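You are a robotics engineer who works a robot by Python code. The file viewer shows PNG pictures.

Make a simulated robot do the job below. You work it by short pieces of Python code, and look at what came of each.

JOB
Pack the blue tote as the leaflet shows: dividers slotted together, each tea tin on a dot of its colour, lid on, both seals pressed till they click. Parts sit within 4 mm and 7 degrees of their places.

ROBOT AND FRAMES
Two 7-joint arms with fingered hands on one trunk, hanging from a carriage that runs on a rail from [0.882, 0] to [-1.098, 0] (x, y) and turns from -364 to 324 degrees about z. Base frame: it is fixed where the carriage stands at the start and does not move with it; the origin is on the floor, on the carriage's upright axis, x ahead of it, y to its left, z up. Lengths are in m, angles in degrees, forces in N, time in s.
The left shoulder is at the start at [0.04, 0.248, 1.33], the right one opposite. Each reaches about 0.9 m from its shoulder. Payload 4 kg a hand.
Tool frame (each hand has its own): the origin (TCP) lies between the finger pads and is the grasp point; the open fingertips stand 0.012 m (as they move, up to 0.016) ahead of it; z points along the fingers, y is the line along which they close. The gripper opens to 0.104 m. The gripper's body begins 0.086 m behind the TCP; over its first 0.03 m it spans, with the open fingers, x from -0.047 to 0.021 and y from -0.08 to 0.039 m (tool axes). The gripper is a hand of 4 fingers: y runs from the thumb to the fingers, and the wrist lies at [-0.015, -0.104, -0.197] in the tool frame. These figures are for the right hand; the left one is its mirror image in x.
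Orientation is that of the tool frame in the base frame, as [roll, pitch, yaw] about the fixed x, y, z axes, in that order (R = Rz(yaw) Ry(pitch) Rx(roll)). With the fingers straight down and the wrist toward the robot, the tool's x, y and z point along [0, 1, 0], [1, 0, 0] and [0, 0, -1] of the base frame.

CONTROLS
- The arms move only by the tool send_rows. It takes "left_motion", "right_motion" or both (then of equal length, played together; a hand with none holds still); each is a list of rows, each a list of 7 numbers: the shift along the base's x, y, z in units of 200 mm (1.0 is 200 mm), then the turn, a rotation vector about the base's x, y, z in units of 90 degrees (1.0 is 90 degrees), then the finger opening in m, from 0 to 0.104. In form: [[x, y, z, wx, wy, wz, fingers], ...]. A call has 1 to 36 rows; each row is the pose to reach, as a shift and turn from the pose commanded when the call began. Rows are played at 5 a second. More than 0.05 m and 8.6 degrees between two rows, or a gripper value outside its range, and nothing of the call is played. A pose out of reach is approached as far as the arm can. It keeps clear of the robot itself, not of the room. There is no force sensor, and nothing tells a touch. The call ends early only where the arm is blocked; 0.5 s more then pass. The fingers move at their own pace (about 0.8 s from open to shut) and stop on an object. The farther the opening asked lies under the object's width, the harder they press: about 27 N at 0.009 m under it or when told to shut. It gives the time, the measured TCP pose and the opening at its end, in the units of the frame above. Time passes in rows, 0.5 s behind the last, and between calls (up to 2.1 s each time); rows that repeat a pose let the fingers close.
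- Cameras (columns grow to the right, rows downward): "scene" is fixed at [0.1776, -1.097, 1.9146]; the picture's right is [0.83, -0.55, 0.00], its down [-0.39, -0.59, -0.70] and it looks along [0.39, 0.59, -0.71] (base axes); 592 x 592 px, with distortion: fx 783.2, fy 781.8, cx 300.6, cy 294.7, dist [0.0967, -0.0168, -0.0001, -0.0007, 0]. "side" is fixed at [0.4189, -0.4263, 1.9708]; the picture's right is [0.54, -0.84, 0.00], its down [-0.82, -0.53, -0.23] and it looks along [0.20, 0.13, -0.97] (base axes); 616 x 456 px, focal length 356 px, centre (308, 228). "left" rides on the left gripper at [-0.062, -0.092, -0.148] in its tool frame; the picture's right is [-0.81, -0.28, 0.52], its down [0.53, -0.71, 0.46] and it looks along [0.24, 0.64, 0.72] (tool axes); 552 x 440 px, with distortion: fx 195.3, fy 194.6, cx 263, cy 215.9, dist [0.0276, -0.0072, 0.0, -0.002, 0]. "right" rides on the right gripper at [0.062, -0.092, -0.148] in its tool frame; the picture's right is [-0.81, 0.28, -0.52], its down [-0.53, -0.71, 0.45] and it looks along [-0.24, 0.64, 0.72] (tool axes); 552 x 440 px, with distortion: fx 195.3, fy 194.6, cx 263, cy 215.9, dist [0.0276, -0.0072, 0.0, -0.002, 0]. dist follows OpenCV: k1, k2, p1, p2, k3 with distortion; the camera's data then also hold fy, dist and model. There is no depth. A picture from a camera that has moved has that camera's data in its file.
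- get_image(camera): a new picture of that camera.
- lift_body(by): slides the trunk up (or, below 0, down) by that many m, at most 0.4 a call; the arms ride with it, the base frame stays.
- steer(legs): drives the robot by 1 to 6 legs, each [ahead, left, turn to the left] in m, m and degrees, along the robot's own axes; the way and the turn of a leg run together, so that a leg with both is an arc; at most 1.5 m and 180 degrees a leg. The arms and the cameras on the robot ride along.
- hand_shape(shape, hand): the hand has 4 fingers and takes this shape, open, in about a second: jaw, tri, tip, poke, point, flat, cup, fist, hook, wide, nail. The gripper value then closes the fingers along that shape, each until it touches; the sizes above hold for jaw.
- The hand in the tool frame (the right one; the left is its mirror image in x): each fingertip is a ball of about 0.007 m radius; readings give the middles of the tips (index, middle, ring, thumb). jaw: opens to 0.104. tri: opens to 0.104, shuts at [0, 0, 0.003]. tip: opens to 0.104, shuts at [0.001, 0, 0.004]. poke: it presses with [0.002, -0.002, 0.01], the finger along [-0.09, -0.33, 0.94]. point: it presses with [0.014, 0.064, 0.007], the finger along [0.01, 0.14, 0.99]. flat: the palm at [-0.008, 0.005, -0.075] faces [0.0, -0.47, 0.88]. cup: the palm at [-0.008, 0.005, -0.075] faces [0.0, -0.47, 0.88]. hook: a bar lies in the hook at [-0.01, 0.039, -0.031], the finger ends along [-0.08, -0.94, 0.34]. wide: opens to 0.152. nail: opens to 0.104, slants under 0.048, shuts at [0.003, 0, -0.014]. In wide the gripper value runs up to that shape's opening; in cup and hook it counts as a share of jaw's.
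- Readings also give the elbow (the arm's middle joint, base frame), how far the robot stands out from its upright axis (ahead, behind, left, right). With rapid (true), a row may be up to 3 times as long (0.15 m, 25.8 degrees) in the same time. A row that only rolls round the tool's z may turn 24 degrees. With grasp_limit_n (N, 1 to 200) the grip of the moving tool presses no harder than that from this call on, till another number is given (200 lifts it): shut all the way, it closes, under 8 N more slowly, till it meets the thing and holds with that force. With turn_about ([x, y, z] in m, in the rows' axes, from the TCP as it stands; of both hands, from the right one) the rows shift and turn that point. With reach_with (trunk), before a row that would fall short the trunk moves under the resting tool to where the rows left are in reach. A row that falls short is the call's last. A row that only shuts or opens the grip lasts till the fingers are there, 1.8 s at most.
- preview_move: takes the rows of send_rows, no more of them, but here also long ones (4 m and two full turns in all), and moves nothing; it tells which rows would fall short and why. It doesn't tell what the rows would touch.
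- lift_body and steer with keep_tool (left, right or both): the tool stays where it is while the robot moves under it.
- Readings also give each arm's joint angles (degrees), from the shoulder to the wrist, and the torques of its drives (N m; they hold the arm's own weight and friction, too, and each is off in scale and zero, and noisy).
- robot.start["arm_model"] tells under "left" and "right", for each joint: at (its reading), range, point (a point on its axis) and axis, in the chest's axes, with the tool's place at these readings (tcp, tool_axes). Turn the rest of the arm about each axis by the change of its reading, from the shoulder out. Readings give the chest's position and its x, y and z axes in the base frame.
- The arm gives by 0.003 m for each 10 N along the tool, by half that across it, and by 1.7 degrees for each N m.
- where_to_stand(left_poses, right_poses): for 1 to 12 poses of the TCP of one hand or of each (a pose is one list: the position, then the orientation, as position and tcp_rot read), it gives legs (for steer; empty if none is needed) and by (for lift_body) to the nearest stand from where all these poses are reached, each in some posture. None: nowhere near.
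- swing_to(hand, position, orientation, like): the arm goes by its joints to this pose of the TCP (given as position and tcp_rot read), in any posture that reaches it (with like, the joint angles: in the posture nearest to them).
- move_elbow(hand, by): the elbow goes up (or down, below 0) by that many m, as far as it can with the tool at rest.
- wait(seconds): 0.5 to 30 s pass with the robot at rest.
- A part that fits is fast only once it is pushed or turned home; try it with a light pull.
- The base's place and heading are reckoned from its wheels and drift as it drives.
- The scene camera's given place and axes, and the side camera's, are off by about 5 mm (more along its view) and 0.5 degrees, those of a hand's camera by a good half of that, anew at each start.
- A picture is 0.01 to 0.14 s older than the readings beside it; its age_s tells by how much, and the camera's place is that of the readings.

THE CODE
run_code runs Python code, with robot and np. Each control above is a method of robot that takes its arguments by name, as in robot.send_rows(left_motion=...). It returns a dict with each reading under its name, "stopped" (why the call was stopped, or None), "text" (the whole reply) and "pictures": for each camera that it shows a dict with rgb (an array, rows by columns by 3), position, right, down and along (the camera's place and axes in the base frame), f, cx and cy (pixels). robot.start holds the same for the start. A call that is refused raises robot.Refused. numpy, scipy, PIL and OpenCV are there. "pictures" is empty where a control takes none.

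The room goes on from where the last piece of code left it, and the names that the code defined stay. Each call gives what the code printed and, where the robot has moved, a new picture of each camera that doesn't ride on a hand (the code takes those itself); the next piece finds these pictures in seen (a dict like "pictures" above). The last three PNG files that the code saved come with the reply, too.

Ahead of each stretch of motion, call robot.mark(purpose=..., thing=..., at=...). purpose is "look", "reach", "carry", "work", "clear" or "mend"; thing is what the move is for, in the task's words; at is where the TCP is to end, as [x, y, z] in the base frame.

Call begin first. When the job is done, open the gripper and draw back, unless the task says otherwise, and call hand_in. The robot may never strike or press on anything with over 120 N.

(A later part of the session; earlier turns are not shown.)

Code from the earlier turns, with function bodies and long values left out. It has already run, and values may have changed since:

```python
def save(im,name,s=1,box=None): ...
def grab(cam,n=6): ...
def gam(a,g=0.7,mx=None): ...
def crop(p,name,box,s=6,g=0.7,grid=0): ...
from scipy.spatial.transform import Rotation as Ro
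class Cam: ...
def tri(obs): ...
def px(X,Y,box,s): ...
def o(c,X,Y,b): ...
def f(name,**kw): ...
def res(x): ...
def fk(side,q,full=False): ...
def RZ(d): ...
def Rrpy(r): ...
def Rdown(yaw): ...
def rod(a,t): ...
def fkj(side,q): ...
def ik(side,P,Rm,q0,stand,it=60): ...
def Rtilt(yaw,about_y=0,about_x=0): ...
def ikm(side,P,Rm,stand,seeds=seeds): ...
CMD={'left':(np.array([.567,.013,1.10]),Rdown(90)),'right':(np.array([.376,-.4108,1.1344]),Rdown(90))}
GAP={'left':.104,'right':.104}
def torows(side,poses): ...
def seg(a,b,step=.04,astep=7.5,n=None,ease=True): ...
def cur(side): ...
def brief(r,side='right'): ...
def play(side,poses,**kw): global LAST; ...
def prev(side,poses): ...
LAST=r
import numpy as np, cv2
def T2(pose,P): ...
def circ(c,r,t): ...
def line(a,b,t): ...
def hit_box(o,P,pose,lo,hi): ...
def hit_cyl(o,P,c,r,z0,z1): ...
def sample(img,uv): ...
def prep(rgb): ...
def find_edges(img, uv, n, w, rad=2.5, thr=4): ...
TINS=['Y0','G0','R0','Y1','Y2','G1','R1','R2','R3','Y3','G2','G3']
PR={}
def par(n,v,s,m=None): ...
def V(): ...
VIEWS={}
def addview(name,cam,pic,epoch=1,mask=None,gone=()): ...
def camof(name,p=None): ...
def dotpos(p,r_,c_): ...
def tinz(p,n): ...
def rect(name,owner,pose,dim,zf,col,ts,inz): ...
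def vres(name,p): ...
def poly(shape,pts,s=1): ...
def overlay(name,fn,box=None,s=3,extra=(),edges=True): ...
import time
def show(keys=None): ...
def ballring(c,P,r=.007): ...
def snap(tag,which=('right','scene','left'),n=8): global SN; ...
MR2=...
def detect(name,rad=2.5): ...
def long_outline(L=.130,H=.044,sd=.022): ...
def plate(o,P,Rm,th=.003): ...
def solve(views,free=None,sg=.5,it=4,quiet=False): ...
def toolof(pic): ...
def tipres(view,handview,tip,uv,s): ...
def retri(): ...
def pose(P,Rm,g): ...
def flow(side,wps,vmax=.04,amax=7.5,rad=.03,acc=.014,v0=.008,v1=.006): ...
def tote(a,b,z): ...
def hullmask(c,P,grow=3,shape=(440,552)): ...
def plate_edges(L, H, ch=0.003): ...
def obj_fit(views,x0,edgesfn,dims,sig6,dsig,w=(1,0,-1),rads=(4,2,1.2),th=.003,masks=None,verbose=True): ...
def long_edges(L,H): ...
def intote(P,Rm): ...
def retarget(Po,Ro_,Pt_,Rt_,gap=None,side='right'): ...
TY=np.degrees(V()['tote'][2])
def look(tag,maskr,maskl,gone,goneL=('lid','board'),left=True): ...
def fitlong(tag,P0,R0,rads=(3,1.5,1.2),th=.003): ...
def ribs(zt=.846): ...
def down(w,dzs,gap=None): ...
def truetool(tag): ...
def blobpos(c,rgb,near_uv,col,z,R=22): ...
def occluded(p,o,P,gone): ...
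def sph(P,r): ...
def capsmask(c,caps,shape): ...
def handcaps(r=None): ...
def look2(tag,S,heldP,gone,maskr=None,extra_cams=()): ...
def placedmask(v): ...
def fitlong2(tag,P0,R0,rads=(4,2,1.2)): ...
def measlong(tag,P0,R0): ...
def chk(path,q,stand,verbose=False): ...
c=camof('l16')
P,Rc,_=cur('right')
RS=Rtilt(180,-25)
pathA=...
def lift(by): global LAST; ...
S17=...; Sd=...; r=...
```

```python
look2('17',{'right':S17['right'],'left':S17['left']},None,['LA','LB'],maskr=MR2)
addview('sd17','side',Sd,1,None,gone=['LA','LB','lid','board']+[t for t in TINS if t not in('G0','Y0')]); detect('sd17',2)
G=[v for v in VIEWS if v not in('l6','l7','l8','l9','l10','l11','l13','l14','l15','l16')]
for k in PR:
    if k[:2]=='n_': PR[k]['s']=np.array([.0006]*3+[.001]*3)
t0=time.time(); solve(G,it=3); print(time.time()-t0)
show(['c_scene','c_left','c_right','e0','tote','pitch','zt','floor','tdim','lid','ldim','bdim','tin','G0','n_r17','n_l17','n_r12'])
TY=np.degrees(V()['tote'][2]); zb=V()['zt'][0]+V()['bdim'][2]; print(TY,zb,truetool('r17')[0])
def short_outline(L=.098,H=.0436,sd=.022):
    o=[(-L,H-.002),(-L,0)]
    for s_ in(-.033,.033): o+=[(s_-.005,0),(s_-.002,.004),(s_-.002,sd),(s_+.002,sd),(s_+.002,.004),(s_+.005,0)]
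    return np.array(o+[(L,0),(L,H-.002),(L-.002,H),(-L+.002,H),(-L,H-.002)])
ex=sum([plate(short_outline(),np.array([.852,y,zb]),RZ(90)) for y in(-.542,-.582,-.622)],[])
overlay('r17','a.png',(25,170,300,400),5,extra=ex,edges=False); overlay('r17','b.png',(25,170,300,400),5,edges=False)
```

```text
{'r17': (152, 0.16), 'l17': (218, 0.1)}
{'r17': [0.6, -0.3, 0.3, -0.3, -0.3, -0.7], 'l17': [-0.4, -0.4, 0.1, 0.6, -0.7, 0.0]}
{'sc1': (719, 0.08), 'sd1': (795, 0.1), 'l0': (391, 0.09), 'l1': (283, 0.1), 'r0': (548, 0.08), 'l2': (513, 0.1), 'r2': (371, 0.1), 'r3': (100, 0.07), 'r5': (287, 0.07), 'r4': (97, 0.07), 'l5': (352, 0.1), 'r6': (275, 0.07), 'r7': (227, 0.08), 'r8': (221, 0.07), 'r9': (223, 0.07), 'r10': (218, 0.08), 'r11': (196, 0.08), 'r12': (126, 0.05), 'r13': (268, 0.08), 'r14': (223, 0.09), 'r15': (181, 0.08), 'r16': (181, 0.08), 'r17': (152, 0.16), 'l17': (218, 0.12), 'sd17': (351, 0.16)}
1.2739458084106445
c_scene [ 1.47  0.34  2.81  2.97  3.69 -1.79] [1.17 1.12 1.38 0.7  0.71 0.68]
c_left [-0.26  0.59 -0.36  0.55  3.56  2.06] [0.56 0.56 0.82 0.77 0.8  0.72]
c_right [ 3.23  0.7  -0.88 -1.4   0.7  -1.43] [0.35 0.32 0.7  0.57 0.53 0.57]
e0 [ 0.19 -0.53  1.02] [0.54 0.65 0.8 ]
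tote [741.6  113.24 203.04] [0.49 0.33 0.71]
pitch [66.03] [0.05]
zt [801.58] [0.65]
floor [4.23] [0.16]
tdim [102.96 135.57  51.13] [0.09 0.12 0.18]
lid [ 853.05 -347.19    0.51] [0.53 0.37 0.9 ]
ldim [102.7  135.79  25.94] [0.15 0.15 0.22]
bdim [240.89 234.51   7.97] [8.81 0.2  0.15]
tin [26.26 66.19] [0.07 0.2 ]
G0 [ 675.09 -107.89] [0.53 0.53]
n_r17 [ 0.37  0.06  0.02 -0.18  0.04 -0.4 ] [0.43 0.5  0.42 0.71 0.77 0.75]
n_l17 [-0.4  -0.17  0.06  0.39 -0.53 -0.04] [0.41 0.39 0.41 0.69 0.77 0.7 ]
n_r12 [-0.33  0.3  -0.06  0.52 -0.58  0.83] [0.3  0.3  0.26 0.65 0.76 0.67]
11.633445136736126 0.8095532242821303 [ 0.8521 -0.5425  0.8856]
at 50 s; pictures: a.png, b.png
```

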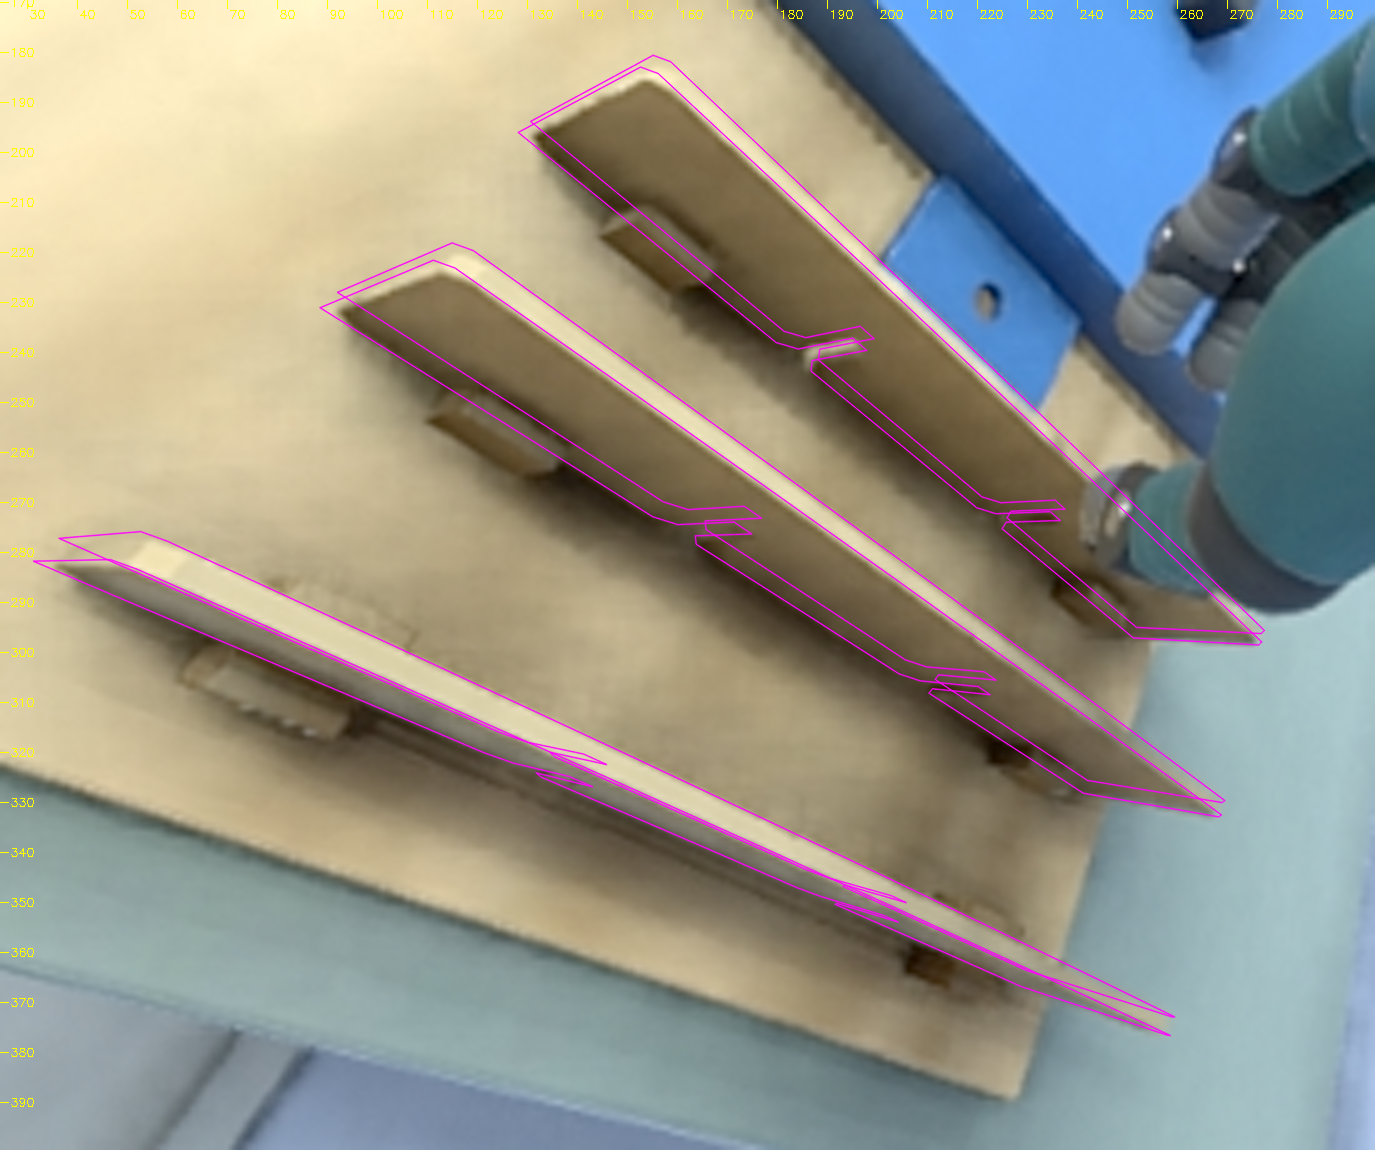

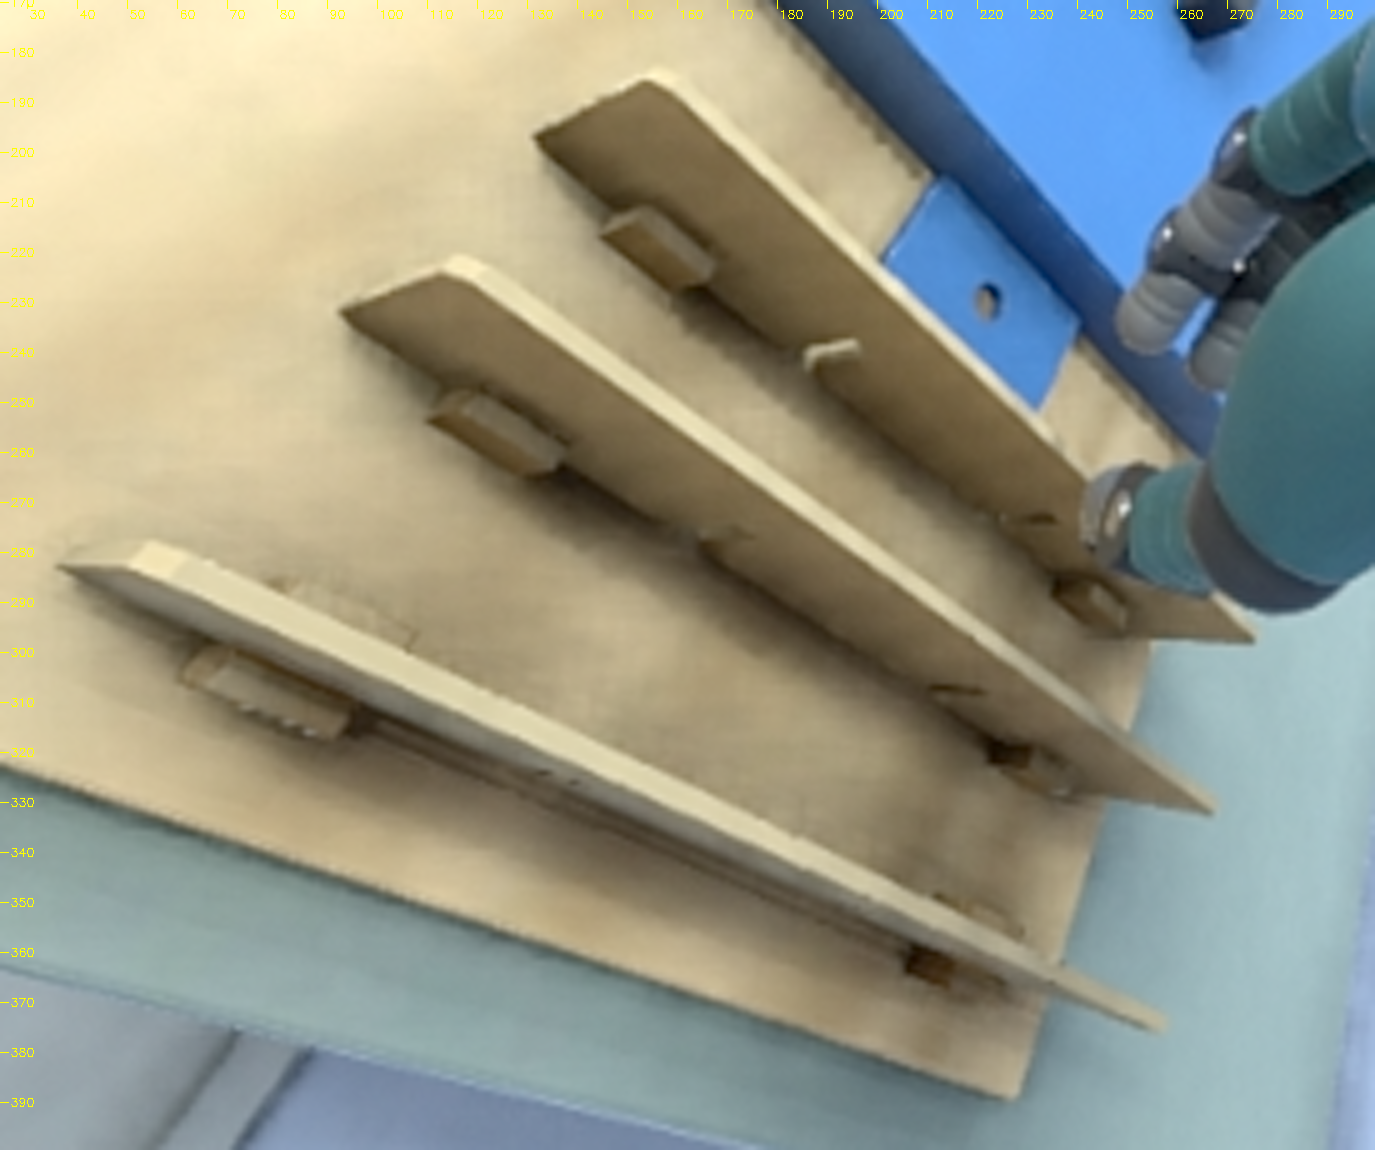

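```python
r=play('right',[pose([.8507,-.539,z],RS,g_) for z,g_ in[(.872,.023),(.857,.021),(.846,.019),(.841,.018)]]+[pose([.8507,-.539,.841],RS,0.)],grasp_limit_n=22)
print(r['right_fingertips'])
Pp=np.array([.8507,-.539,.841])
DH=Ro.from_euler('zx',[-5,-5],degrees=True).as_matrix()
def carry_short(Pp,b):
    tgt=tote(-.001,b+.002,.903); Rh=Rtilt(180+TY,-25)@DH
    return flow('right',[(Pp+[0,0,.085],RS,0),([.82,-.20,.935],Rtilt(186,-25),0),(tgt+[0,0,.028],Rh,0),(tgt,Rh,0)],vmax=.035,rad=.035)
path=carry_short(Pp,-.066); print(len(path)); rr=prev('right',path)
q,w_=chk(path,np.array(LAST['right_joint angles']),(.306,15,1.28),True)
```

```text
t 51.1 stopped None | right [0.8514, -0.54, 0.8709] [-179.9, 25.2, -180.0] gap 0.0208 q [62.9, 90.3, -104.7, 66.2, 164.7, -55.4, -148.3] chest [0.3064, -0.0007, 1.2809]
   err mm [ 0.7 -1.  29.9] deg [-0.09 -0.2  -0.04]
time_s: 51.1
left_position: [0.5357, 0.3172, 0.9121]
left_tcp_rot: [-179.9, -0.2, 60.1]
left_finger_gap: 0.1036
left_shape: jaw
left_fingertips: [[-0.0064, 0.058, 0.0027], [0.011, 0.0588, 0.0038], [0.0277, 0.0597, -0.0003], [-0.0007, -0.0584, 0.0016]]
left_joint angles: [-44.1, 60.8, 11.4, 142.6, 53.0, -49.8, -7.1]
left_joint torques: [3.23, 4.68, 4.51, 4.38, 0.14, 0.68, 0.07]
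left_elbow: [0.1234, 0.5044, 1.1513]
right_position: [0.8514, -0.54, 0.8709]
right_tcp_rot: [-179.9, 25.2, -180.0]
right_finger_gap: 0.0208
right_shape: tri
right_fingertips: [[0.0092, 0.017, 0.0041], [-0.0079, 0.0171, 0.0042], [-0.0248, -0.0071, -0.0548], [0.0004, -0.0183, 0.0035]]
right_joint angles: [62.9, 90.3, -104.7, 66.2, 164.7, -55.4, -148.3]
right_joint torques: [5.5, 9.08, 6.65, -1.5, 0.53, -0.19, 0.06]
right_elbow: [0.5146, -0.5391, 1.2607]
right hand out of reach, approached as far as the arm can: row 2 (row 2: joint 5 at its end (1 is at the shoulder); short by 0.015 m and 0.0 degrees)
right joints allow a turn about the tool's z of: [0.0, -80.0]
trunk travel left (down, up): [-0.402, 0.361]
robot x, y, heading: [0.3055, 0.0002, 15.0]
stands out: [0.418, 0.126, 0.618, 0.804]
chest position: [0.3064, -0.0007, 1.2809]
chest axes: [[0.9656, 0.2599, 0.0], [-0.2599, 0.9656, 0.0], [0.0, 0.0, 1.0]]
[[0.0092, 0.017, 0.0041], [-0.0079, 0.0171, 0.0042], [-0.0248, -0.0071, -0.0548], [0.0004, -0.0183, 0.0035]]
22
every row is in reach
right fingertips at the last pose, as now bent (base frame): [[0.742, 0.064, 0.926], [0.757, 0.069, 0.933], [0.755, 0.041, 0.993], [0.76, 0.033, 0.929]]
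[ 0.851 -0.539  0.856] [  51.   88.  -95.   64.  164.  -55. -150.] 16.0 0
[ 0.851 -0.539  0.883] [  49.   92.  -89.   68.  163.  -56. -146.] 0.0 1
[ 0.85  -0.536  0.917] [  52.   96.  -87.   72.  158.  -57. -141.] 0.0 6
[ 0.848 -0.505  0.927] [  55.   98.  -88.   80.  155.  -53. -137.] 0.0 9
[ 0.845 -0.471  0.928] [  58.   99.  -90.   87.  151.  -49. -133.] 0.0 13
[ 0.841 -0.437  0.929] [  60.  100.  -91.   93.  147.  -45. -128.] 0.0 17
[ 0.838 -0.403  0.93 ] [  62.  100.  -92.   98.  143.  -42. -123.] 0.0 21
[ 0.835 -0.369  0.931] [  61.   99.  -91.  103.  139.  -38. -118.] 0.0 25
[ 0.832 -0.335  0.931] [  60.   98.  -89.  107.  134.  -35. -112.] 0.0 30
[ 0.829 -0.301  0.932] [  57.   97.  -86.  111.  128.  -32. -104.] 0.0 33
[ 0.826 -0.267  0.933] [ 54.  95. -82. 114. 121. -30. -96.] 0.0 30
[ 0.823 -0.233  0.934] [ 50.  92. -78. 117. 112. -28. -86.] 0.0 27
[ 0.819 -0.199  0.935] [ 47.  88. -74. 119. 102. -28. -75.] 0.0 25
[ 0.811 -0.166  0.934] [ 44.  85. -70. 121.  94. -29. -67.] 0.0 23
[ 0.802 -0.133  0.934] [ 42.  81. -68. 123.  86. -31. -60.] 0.0 21
[ 0.793 -0.1    0.933] [ 41.  76. -66. 124.  80. -33. -54.] 0.0 20
[ 0.785 -0.067  0.933] [ 40.  71. -64. 124.  74. -36. -49.] 0.0 20
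[ 0.776 -0.033  0.932] [ 39.  65. -63. 124.  69. -39. -45.] 0.0 20
[ 0.767 -0.     0.932] [ 39.  60. -63. 123.  64. -42. -43.] 0.0 21
[0.758 0.033 0.931] [ 39.  54. -63. 122.  61. -45. -41.] 0.0 22
[0.754 0.05  0.916] [ 37.  50. -63. 120.  58. -45. -42.] 0.0 24
[0.754 0.05  0.903] [ 36.  49. -63. 119.  58. -45. -43.] 0.0 25
at 51 s; pictures: scene, side
```

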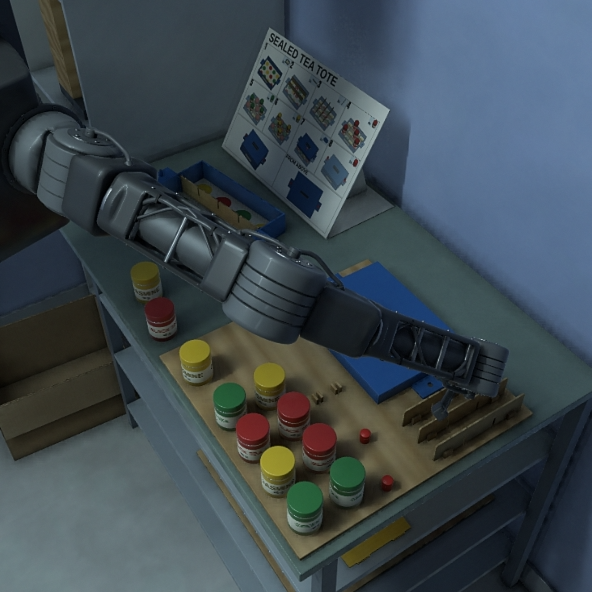

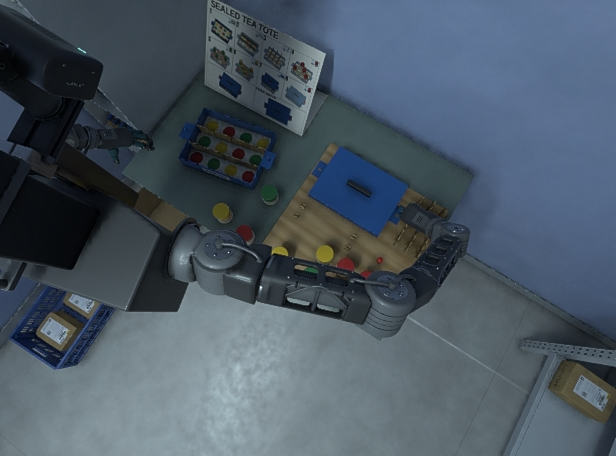

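```python
CMD['right']=(np.array([.8507,-.539,.871]),RS); GAP['right']=.021
rr=robot.preview_move(right_motion=[[0,0,0,0,0,0,.021]]); print(rr['text'])
print(np.array(LAST['right_fingertips'])@RS.T+CMD['right'][0])
def swivel(P,Rm,stand,j3,q0):
    cx,hd,cz=stand; Rc=RZ(hd); Pc=Rc.T@(np.array(P)-[cx,0,cz]); Rl=Rc.T@Rm; q=np.array(q0,float); q[2]=j3; k=[0,1,3,4,5,6]
    for i in range(40):
        p,Rr,J,pts=fkj('right',q); e=np.r_[Pc-p,Ro.from_matrix(Rl@Rr.T).as_rotvec()*.3]; Jk=J[:,k]
        d=np.degrees(np.linalg.solve(Jk.T@Jk+np.eye(6)*(1e-7+.02*e@e),Jk.T@e)); q[k]+=d*min(1,10/max(abs(d).max(),1e-9))
    return q,np.linalg.norm(e)*1000,(pts@Rc.T+[cx,0,cz])[3]
for tilt in(25,15):
  for y in(-.54,-.62):
    print('tilt',tilt,'y',y); q=np.array(LAST['right_joint angles'])
    for j3 in(-125,-105,-85,-65,-45,-25,-5):
        q,e,el=swivel([.851,y,.841],Rtilt(180,-tilt),(.306,15,1.28),j3,q); print('  ',np.round(q),round(e,1),np.round(el,3))
```

```text
every row is in reach
right fingertips at the last pose, as now bent (base frame): [[0.844, -0.522, 0.863], [0.86, -0.522, 0.87], [0.85, -0.546, 0.931], [0.852, -0.557, 0.868]]
[[ 0.8441 -0.522   0.8634]
 [ 0.8596 -0.5219  0.8705]
 [ 0.85   -0.5461  0.9311]
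 [ 0.8518 -0.5573  0.8677]]
tilt 25 y -0.54
   [  76.   86. -125.   61.  173.  -55. -155.] 0.0 [ 0.535 -0.529  1.251]
   [  58.   86. -105.   61.  170.  -55. -153.] 0.0 [ 0.53  -0.53   1.246]
   [  40.   86.  -85.   61.  168.  -55. -152.] 0.0 [ 0.526 -0.531  1.242]
   [  22.   86.  -65.   61.  165.  -56. -150.] 0.0 [ 0.522 -0.532  1.238]
   [   5.   85.  -45.   61.  161.  -56. -149.] 0.0 [ 0.517 -0.533  1.232]
   [ -11.   83.  -25.   61.  155.  -57. -146.] 0.0 [ 0.509 -0.534  1.221]
   [ -20.   76.   -5.   62.  140.  -61. -139.] 0.0 [ 0.491 -0.533  1.194]
tilt 25 y -0.62
   [  60.   73. -125.   30.  192.  -75. -163.] 0.0 [ 0.578 -0.498  1.204]
   [  50.   74. -105.   30.  180.  -75. -160.] 0.0 [ 0.569 -0.501  1.199]
   [  40.   74.  -85.   30.  169.  -75. -157.] 0.0 [ 0.562 -0.504  1.192]
   [  30.   74.  -65.   30.  158.  -76. -155.] 0.0 [ 0.555 -0.505  1.184]
   [  21.   72.  -45.   30.  146.  -77. -152.] 0.0 [ 0.549 -0.504  1.174]
   [  14.   69.  -25.   30.  132.  -79. -149.] 0.0 [ 0.543 -0.502  1.161]
   [  11.   64.   -5.   30.  114.  -83. -147.] 0.0 [ 0.541 -0.495  1.145]
tilt 15 y -0.54
   [  76.   80. -125.   54.  167.  -62. -143.] 0.0 [ 0.561 -0.516  1.244]
   [  61.   81. -105.   54.  161.  -63. -140.] 0.0 [ 0.553 -0.519  1.236]
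   [  45.   82.  -85.   54.  155.  -64. -138.] 0.0 [ 0.546 -0.521  1.228]
   [  30.   81.  -65.   54.  150.  -65. -136.] 0.0 [ 0.539 -0.522  1.219]
   [  15.   79.  -45.   54.  143.  -66. -133.] 0.0 [ 0.531 -0.523  1.207]
   [   3.   76.  -25.   54.  133.  -69. -130.] 0.0 [ 0.521 -0.521  1.188]
   [  -3.   68.   -5.   54.  118.  -75. -126.] 0.0 [ 0.51  -0.514  1.156]
tilt 15 y -0.62
   [  51.   61. -125.    6.  193.  -89. -153.] 12.1 [ 0.601 -0.472  1.177]
   [  51.   66. -105.   16.  173.  -84. -151.] 7.3 [ 0.606 -0.457  1.154]
   [  47.   61.  -85.    5.  157.  -90. -150.] 7.1 [ 0.595 -0.473  1.17 ]
   [  40.   66.  -65.   17.  142.  -86. -146.] 10.7 [ 0.61  -0.457  1.16 ]
   [  42.   61.  -45.    8.  121.  -91. -147.] 17.9 [ 0.587 -0.476  1.163]
   [  44.   58.  -25.    4.   99.  -93. -149.] 19.3 [ 0.595 -0.468  1.159]
   [  45.   58.   -5.    3.   78.  -94. -150.] 19.7 [ 0.599 -0.464  1.158]
at 51 s; pictures: scene, side
```

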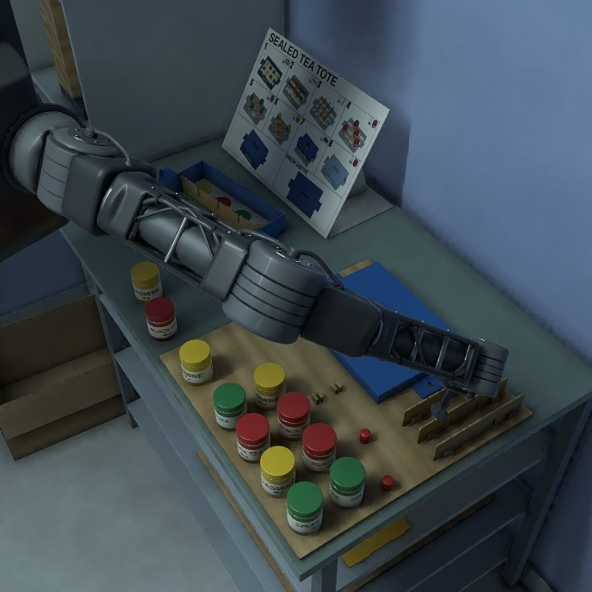

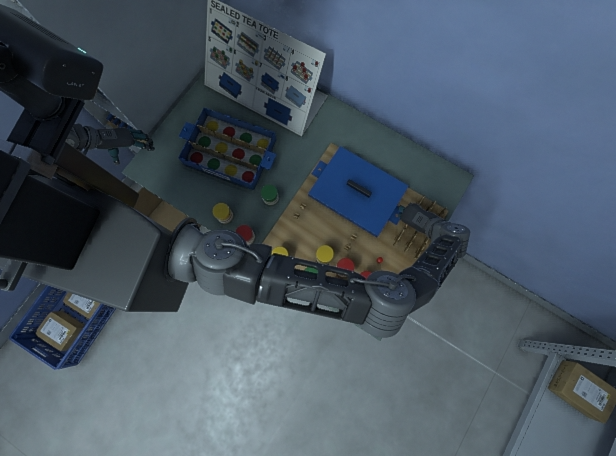

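```python
robot.mark(purpose='mend',thing='short divider',at=[.851,-.539,.871])
r=robot.move_elbow(hand='right',by=-.04); LAST=r; brief(r); print(r['right_elbow'])
dpath=[pose([.8507,-.539,z],RS,g_) for z,g_ in[(.859,.021),(.847,.019),(.841,.018)]]+[pose([.8507,-.539,.841],RS,0.)]
rr=prev('right',dpath)
```

```text
t 51.5 stopped None | right [0.8513, -0.54, 0.8709] [-179.8, 25.2, -179.9] gap 0.0212 q [62.9, 90.4, -104.7, 66.2, 164.6, -55.4, -148.3] chest [0.3064, -0.0006, 1.2809]
[0.5127, -0.5363, 1.2609]
right hand would fall short: row 1, 2, 3, 4 (row 1: joint 5 at its end (1 is at the shoulder); short by 0.012 m and 0.0 degrees; another posture of the arm reaches the last pose; with reach_with the robot looks for a place from which the rows are in reach)
right fingertips at the last pose, as now bent (base frame): [[0.844, -0.522, 0.833], [0.86, -0.522, 0.84], [0.85, -0.546, 0.901], [0.852, -0.558, 0.838]]
at 52 s; pictures: scene, side
```

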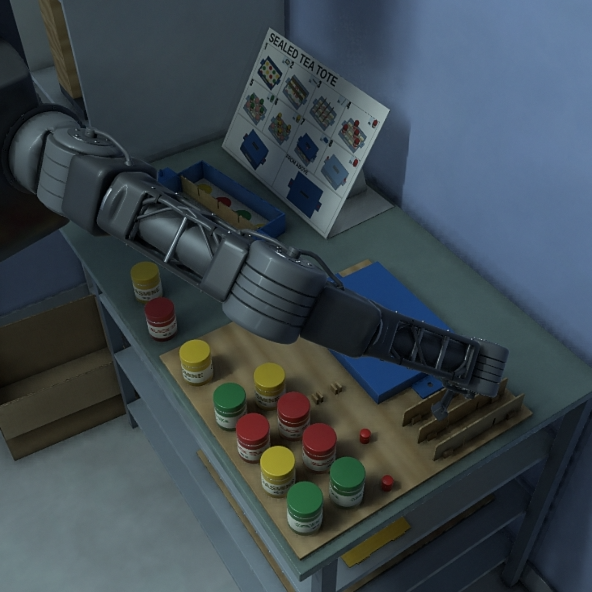

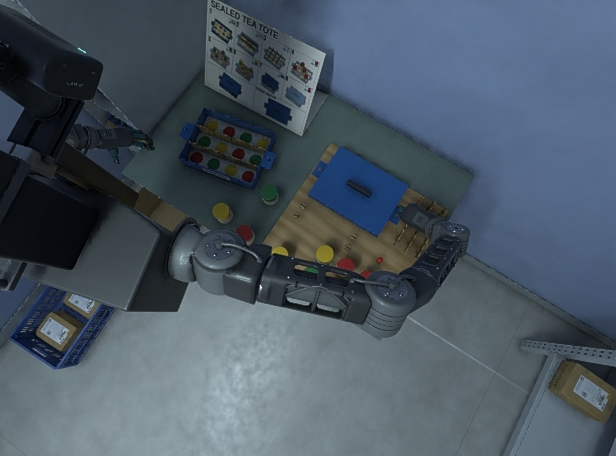

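```python
for tilt in (15,12,8):
    RS=Rtilt(180,-tilt); a=cur('right'); b=pose([.8515,-.539,.855],RS,.021)
    dpath=seg(a,b,n=3)+[pose([.8515,-.539,z],RS,g_) for z,g_ in[(.846,.019),(.841,.018)]]+[pose([.8515,-.539,.841],RS,0.)]
    tgt=tote(-.001,-.064,.903); Rh=Rtilt(180+TY,-tilt)@DH
    more=[pose([.8515,-.539,.925],RS,0),pose([.82,-.2,.935],Rtilt(186,-tilt),0),pose(tgt+[0,0,.028],Rh,0),pose(tgt+[0,0,-.065],Rh,0)]
    rr=robot.preview_move(right_motion=torows('right',dpath+more)); print(tilt,rr['text'].split('\n')[0])
    q=np.array(LAST['right_joint angles']); print(np.round(swivel(dpath[-1][0],RS,(.306,15,1.28),-104,q)[0]))
```

```text
15 every row is in reach
[  60.   82. -104.   54.  160.  -63. -140.]
12 every row is in reach
[  61.   80. -104.   52.  158.  -66. -137.]
8 every row is in reach
[  61.   77. -104.   47.  156.  -70. -134.]
at 52 s; pictures: scene, side
```

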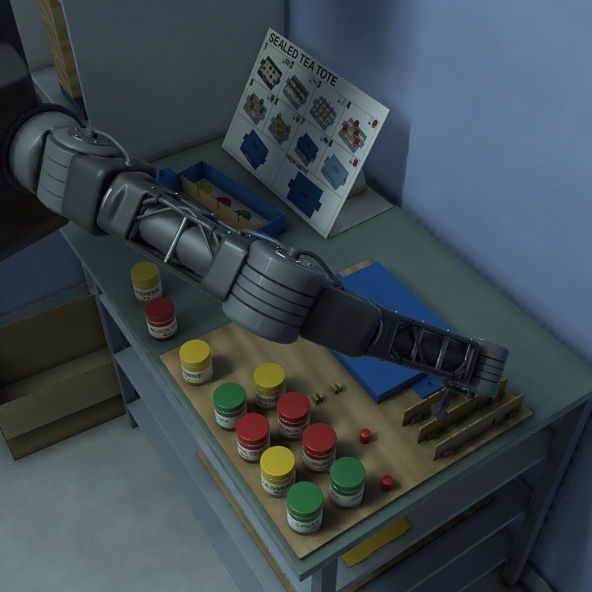

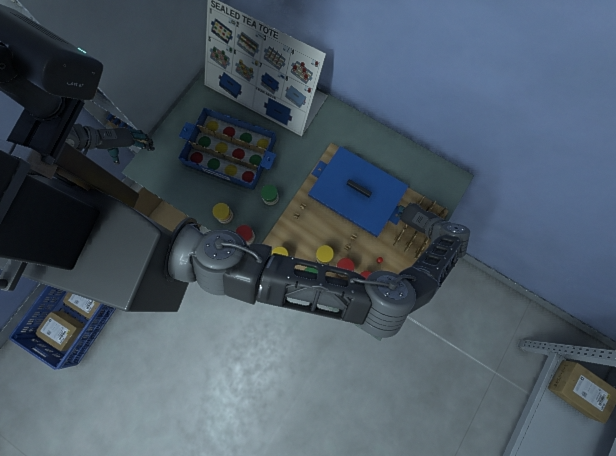

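```python
def play(side,poses,**kw):
    global LAST
    r=robot.send_rows(**{side+'_motion':torows(side,poses)},**kw); LAST=r
    CMD[side]=(np.array(poses[-1][0],float),poses[-1][1]); GAP[side]=poses[-1][2]
    brief(r,side)
    e=np.array(r[side+'_position'])-CMD[side][0]; ea=np.degrees(Ro.from_matrix(Rrpy(r[side+'_tcp_rot'])@CMD[side][1].T).as_rotvec())
    print('   err mm',np.round(e*1000,1),'deg',np.round(ea,2))
    if r['stopped'] or 'out of reach' in r['text']:
        CMD[side]=(np.array(r[side+'_position']),Rrpy(r[side+'_tcp_rot'])); print(r['text']); raise RuntimeError('fell short')
    return r
def reach_ok(poses,side='right'):
    t=robot.preview_move(**{side+'_motion':torows(side,poses)})['text'].split('\n')[0]
    if 'every row' not in t: print(t)
    return 'every row' in t
tilt=12; RS=Rtilt(180,-tilt); Pp=np.array([.8515,-.539,.841])
robot.mark(purpose='reach',thing='short divider',at=list(Pp))
dpath=seg(cur('right'),pose([.8515,-.539,.857],RS,.021),n=3)+[pose([.8515,-.539,z],RS,g_) for z,g_ in[(.847,.019),(.841,.018)]]+[pose(Pp,RS,0.)]
r=play('right',dpath,grasp_limit_n=22); print(r['right_fingertips'])
S18=snap('18',('right',)); crop(S18['right'],'b.png',(60,130,380,380),3.5)
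def carry_short(Pp,b,tilt):
    tgt=tote(-.001,b+.002,.903); Rh=Rtilt(180+TY,-tilt)@DH
    return flow('right',[(Pp+[0,0,.085],Rtilt(180,-tilt),0),([.82,-.20,.935],Rtilt(186,-tilt),0),(tgt+[0,0,.028],Rh,0),(tgt,Rh,0)],vmax=.035,rad=.035)
path=carry_short(Pp,-.066,tilt)
assert reach_ok(path)
robot.mark(purpose='carry',thing='short divider',at=list(tote(0,-.064,.838)))
r=play('right',path); print(r['right_fingertips'])
S19=snap('19',('right','left','scene','side'))
crop(S19['right'],'a.png',(40,90,400,400),3.5,grid=20); crop(S19['left'],'c.png',(190,20,370,210),6,grid=10)
```

```text
t 55.4 stopped None | right [0.8503, -0.5398, 0.8399] [-179.8, 12.0, -179.8] gap 0.0 q [60.9, 79.8, -104.2, 51.9, 158.6, -65.6, -137.2] chest [0.3064, -0.0005, 1.2809]
   err mm [-1.2 -0.8 -1.1] deg [-0.2  -0.    0.16]
[[0.0105, 0.0023, 0.0031], [-0.0082, 0.0031, 0.003], [-0.0251, -0.0059, -0.0639], [0.0011, -0.0096, 0.0021]]
t 60.3 stopped None | right [0.7535, 0.0492, 0.9023] [176.0, 12.6, -163.5] gap 0.0 q [70.2, 50.5, -98.1, 111.8, 84.2, -32.4, -40.8] chest [0.3064, 0.0013, 1.2826]
   err mm [-0.  -1.1 -0.7] deg [ 0.13 -0.18 -0.22]
[[0.0071, 0.0034, 0.0023], [-0.0079, 0.0022, 0.0031], [-0.0247, -0.0044, -0.0654], [0.0011, -0.0096, 0.0021]]
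at 60 s; pictures: scene, side, b.png, a.png, c.png
```

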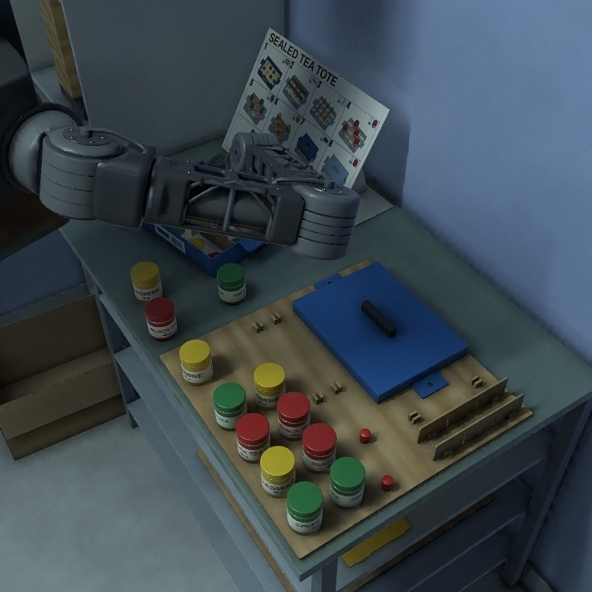

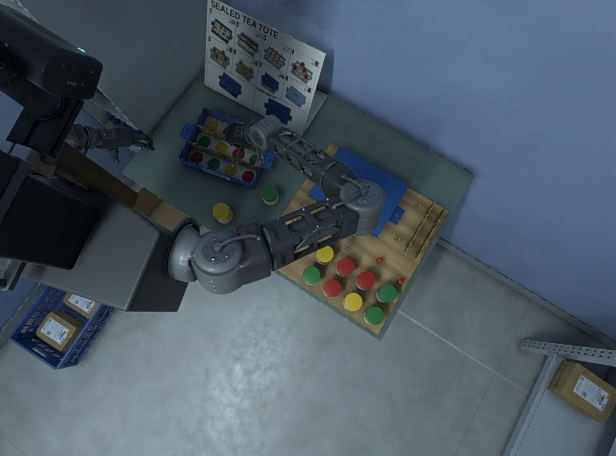

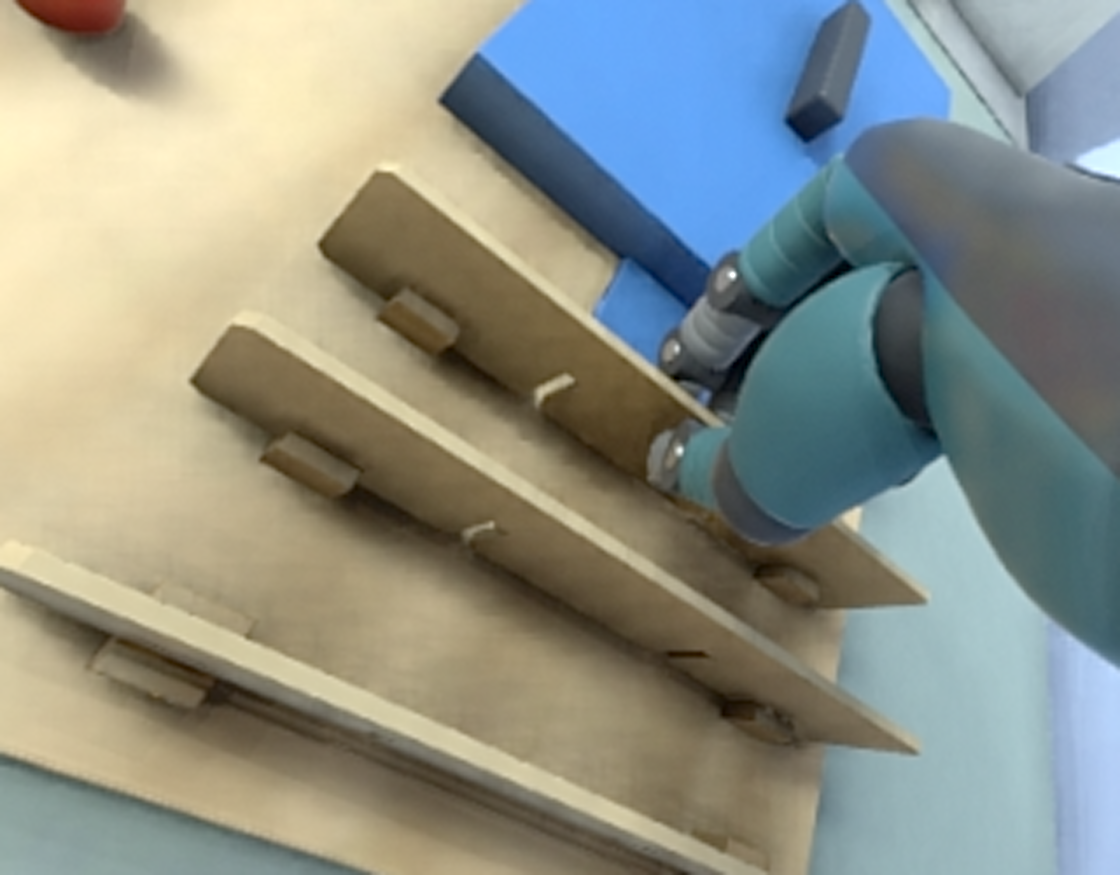

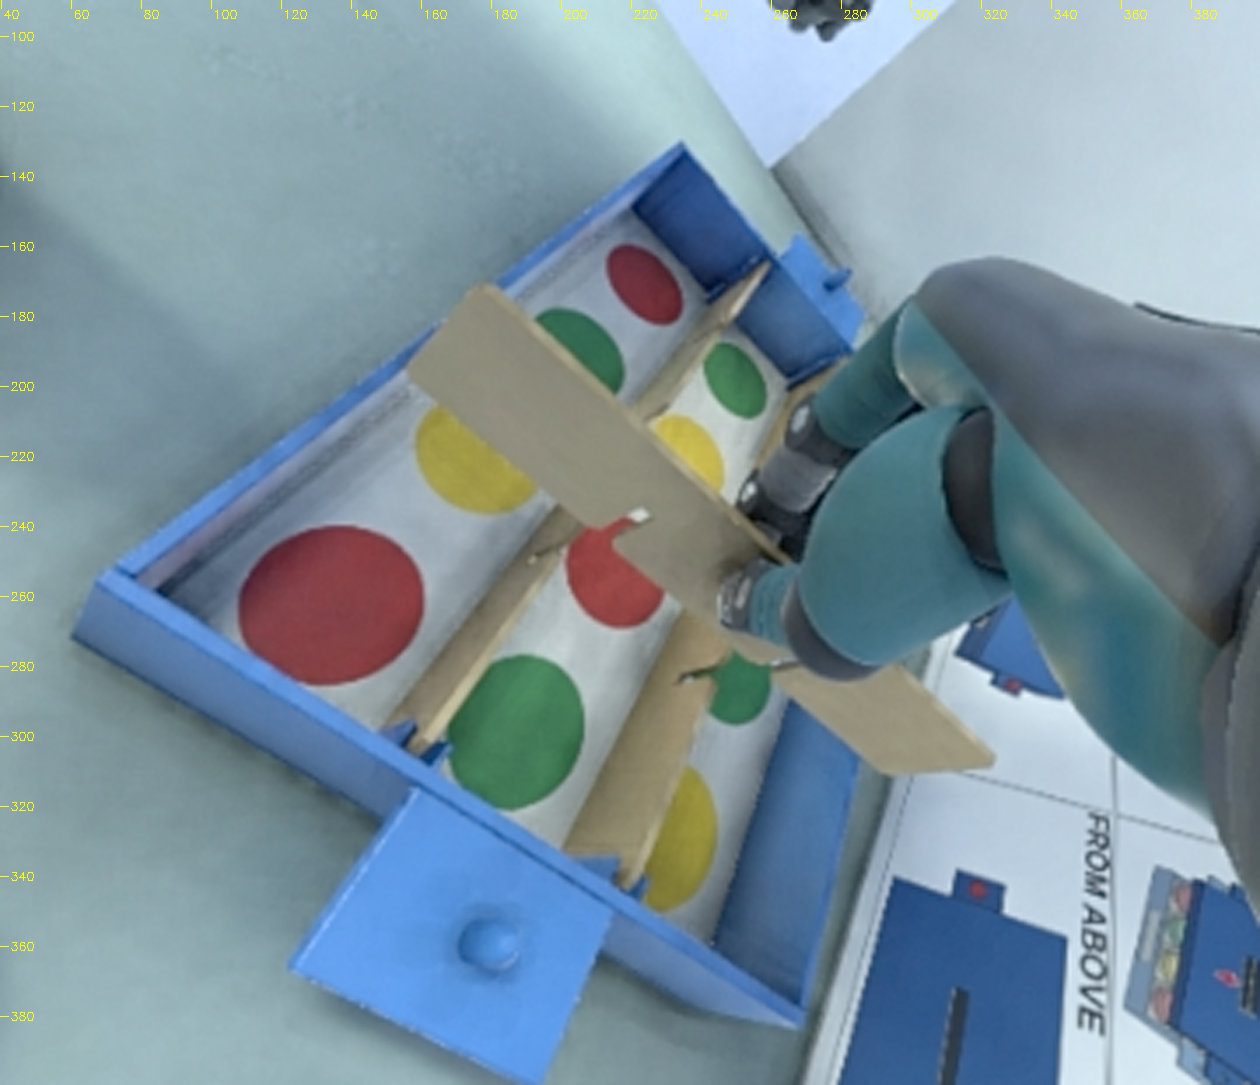

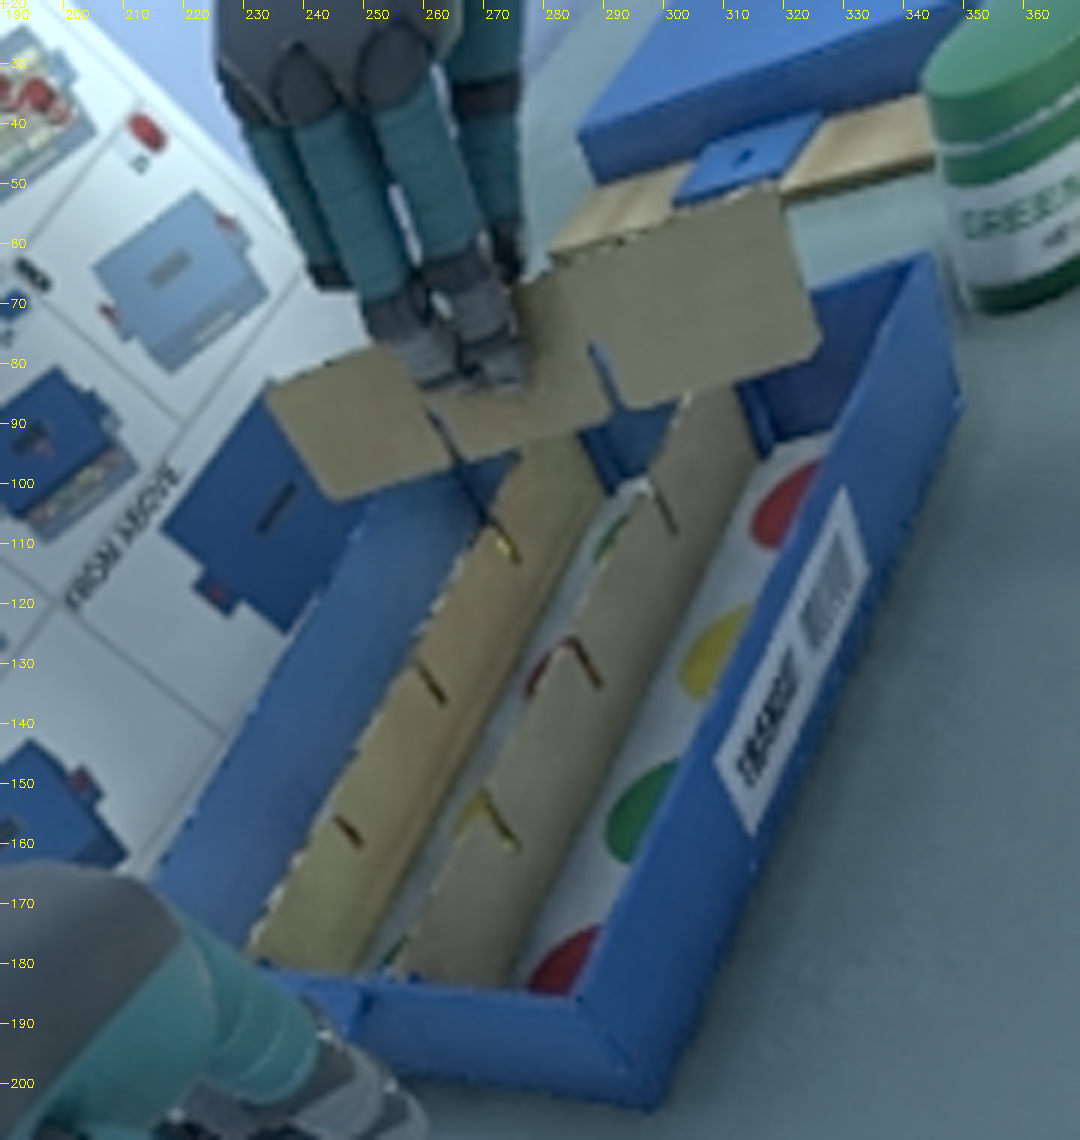

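```python
def short_edges(L,H):
    E=[((L,.005),(L,H-.006),(1,0),10),((-L,.005),(-L,H-.006),(-1,0),10),((-L+.006,H),(L-.006,H),(0,1),40)]
    for a,b in((-L+.006,-.040),(-.026,.026),(.040,L-.006)): E.append(((a,0),(b,0),(0,-1),12))
    return E
SDIM=[.097,.0436]; SSIG=[.002,.001]
def intoteS(P,Rm):
    p,_=intote(P,Rm); return p,Ro.from_matrix(RZ(TY).T@Rm@RZ(90).T).as_euler('xyz',degrees=True)
def RSh(rx=0,ry=0,rz=0): return RZ(TY)@Rrpy([rx,ry,rz])@RZ(90)
def measshort(tag,P0,R0,S=None,rads=(6,3,1.5,1.2)):
    S=S or snap(tag,('right','left'))
    look2(tag,{k:S[k] for k in('right','left')},np.vstack(plate(short_outline(.097),P0,R0)),['LA','LB','SA','SB','SC','board'])
    vs=['r'+tag,'l'+tag]
    x=obj_fit(vs,np.r_[P0,Ro.from_matrix(R0).as_rotvec()],short_edges,SDIM,[.004]*3+[.06]*3,SSIG,masks={v:VIEWS[v]['hand']|placedmask(v) for v in vs},rads=rads)
    Rm=Ro.from_rotvec(x[3:6]).as_matrix(); print('in tote',intoteS(x[:3],Rm))
    print('ends',[np.round(intote(x[:3]+Rm@[0,s_*x[6],0],Rm)[0]*1000,1) for s_ in(1,-1)])
    ex=plate(short_outline(*x[6:]),x[:3],Rm)
    overlay('r'+tag,'a.png',(60,110,380,400),4,extra=ex,edges=False); overlay('l'+tag,'c.png',(190,20,370,210),6,extra=ex,edges=False)
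    return x,Rm
x,Rm=measshort('19',tote(0,-.066,.871),RSh(),S19,rads=(8,4,2,1.2))
ex=sum([plate(long_outline(.131,.0436),tote(a,0,.8058),RZ(TY)) for a in(-.033,.033)],[])
overlay('r19','b.png',(130,220,300,360),7,extra=ex,edges=False)
```

```text
{'r19': (202, 0.13), 'l19': (189, 0.1)}
{'r19': [0.3, 0.4, -0.3, -1.3, 0.5, -0.5], 'l19': [-0.5, -0.1, -0.0, 0.4, -0.4, 0.2]}
edges [('r19', 0, 10, 0.0), ('r19', 1, 10, 0.01), ('r19', 2, 16, 0.04), ('r19', 3, 11, -0.0), ('l19', 0, 9, -0.03), ('l19', 1, 10, -0.04), ('l19', 2, 15, -0.02), ('l19', 3, 12, 0.1), ('l19', 4, 4, 0.04), ('l19', 5, 6, -0.14)]
sd [0.11 0.12 0.12 4.01 2.76 1.14 0.1  0.17] dims [97.619  43.6584]
in tote (array([ 0.0004, -0.0679,  0.8697]), array([0.9214, 0.1868, 1.3813]))
ends [array([-97.1, -70.2, 870.1]), array([ 98. , -65.5, 869.4])]
at 60 s; pictures: a.png, c.png, b.png
```

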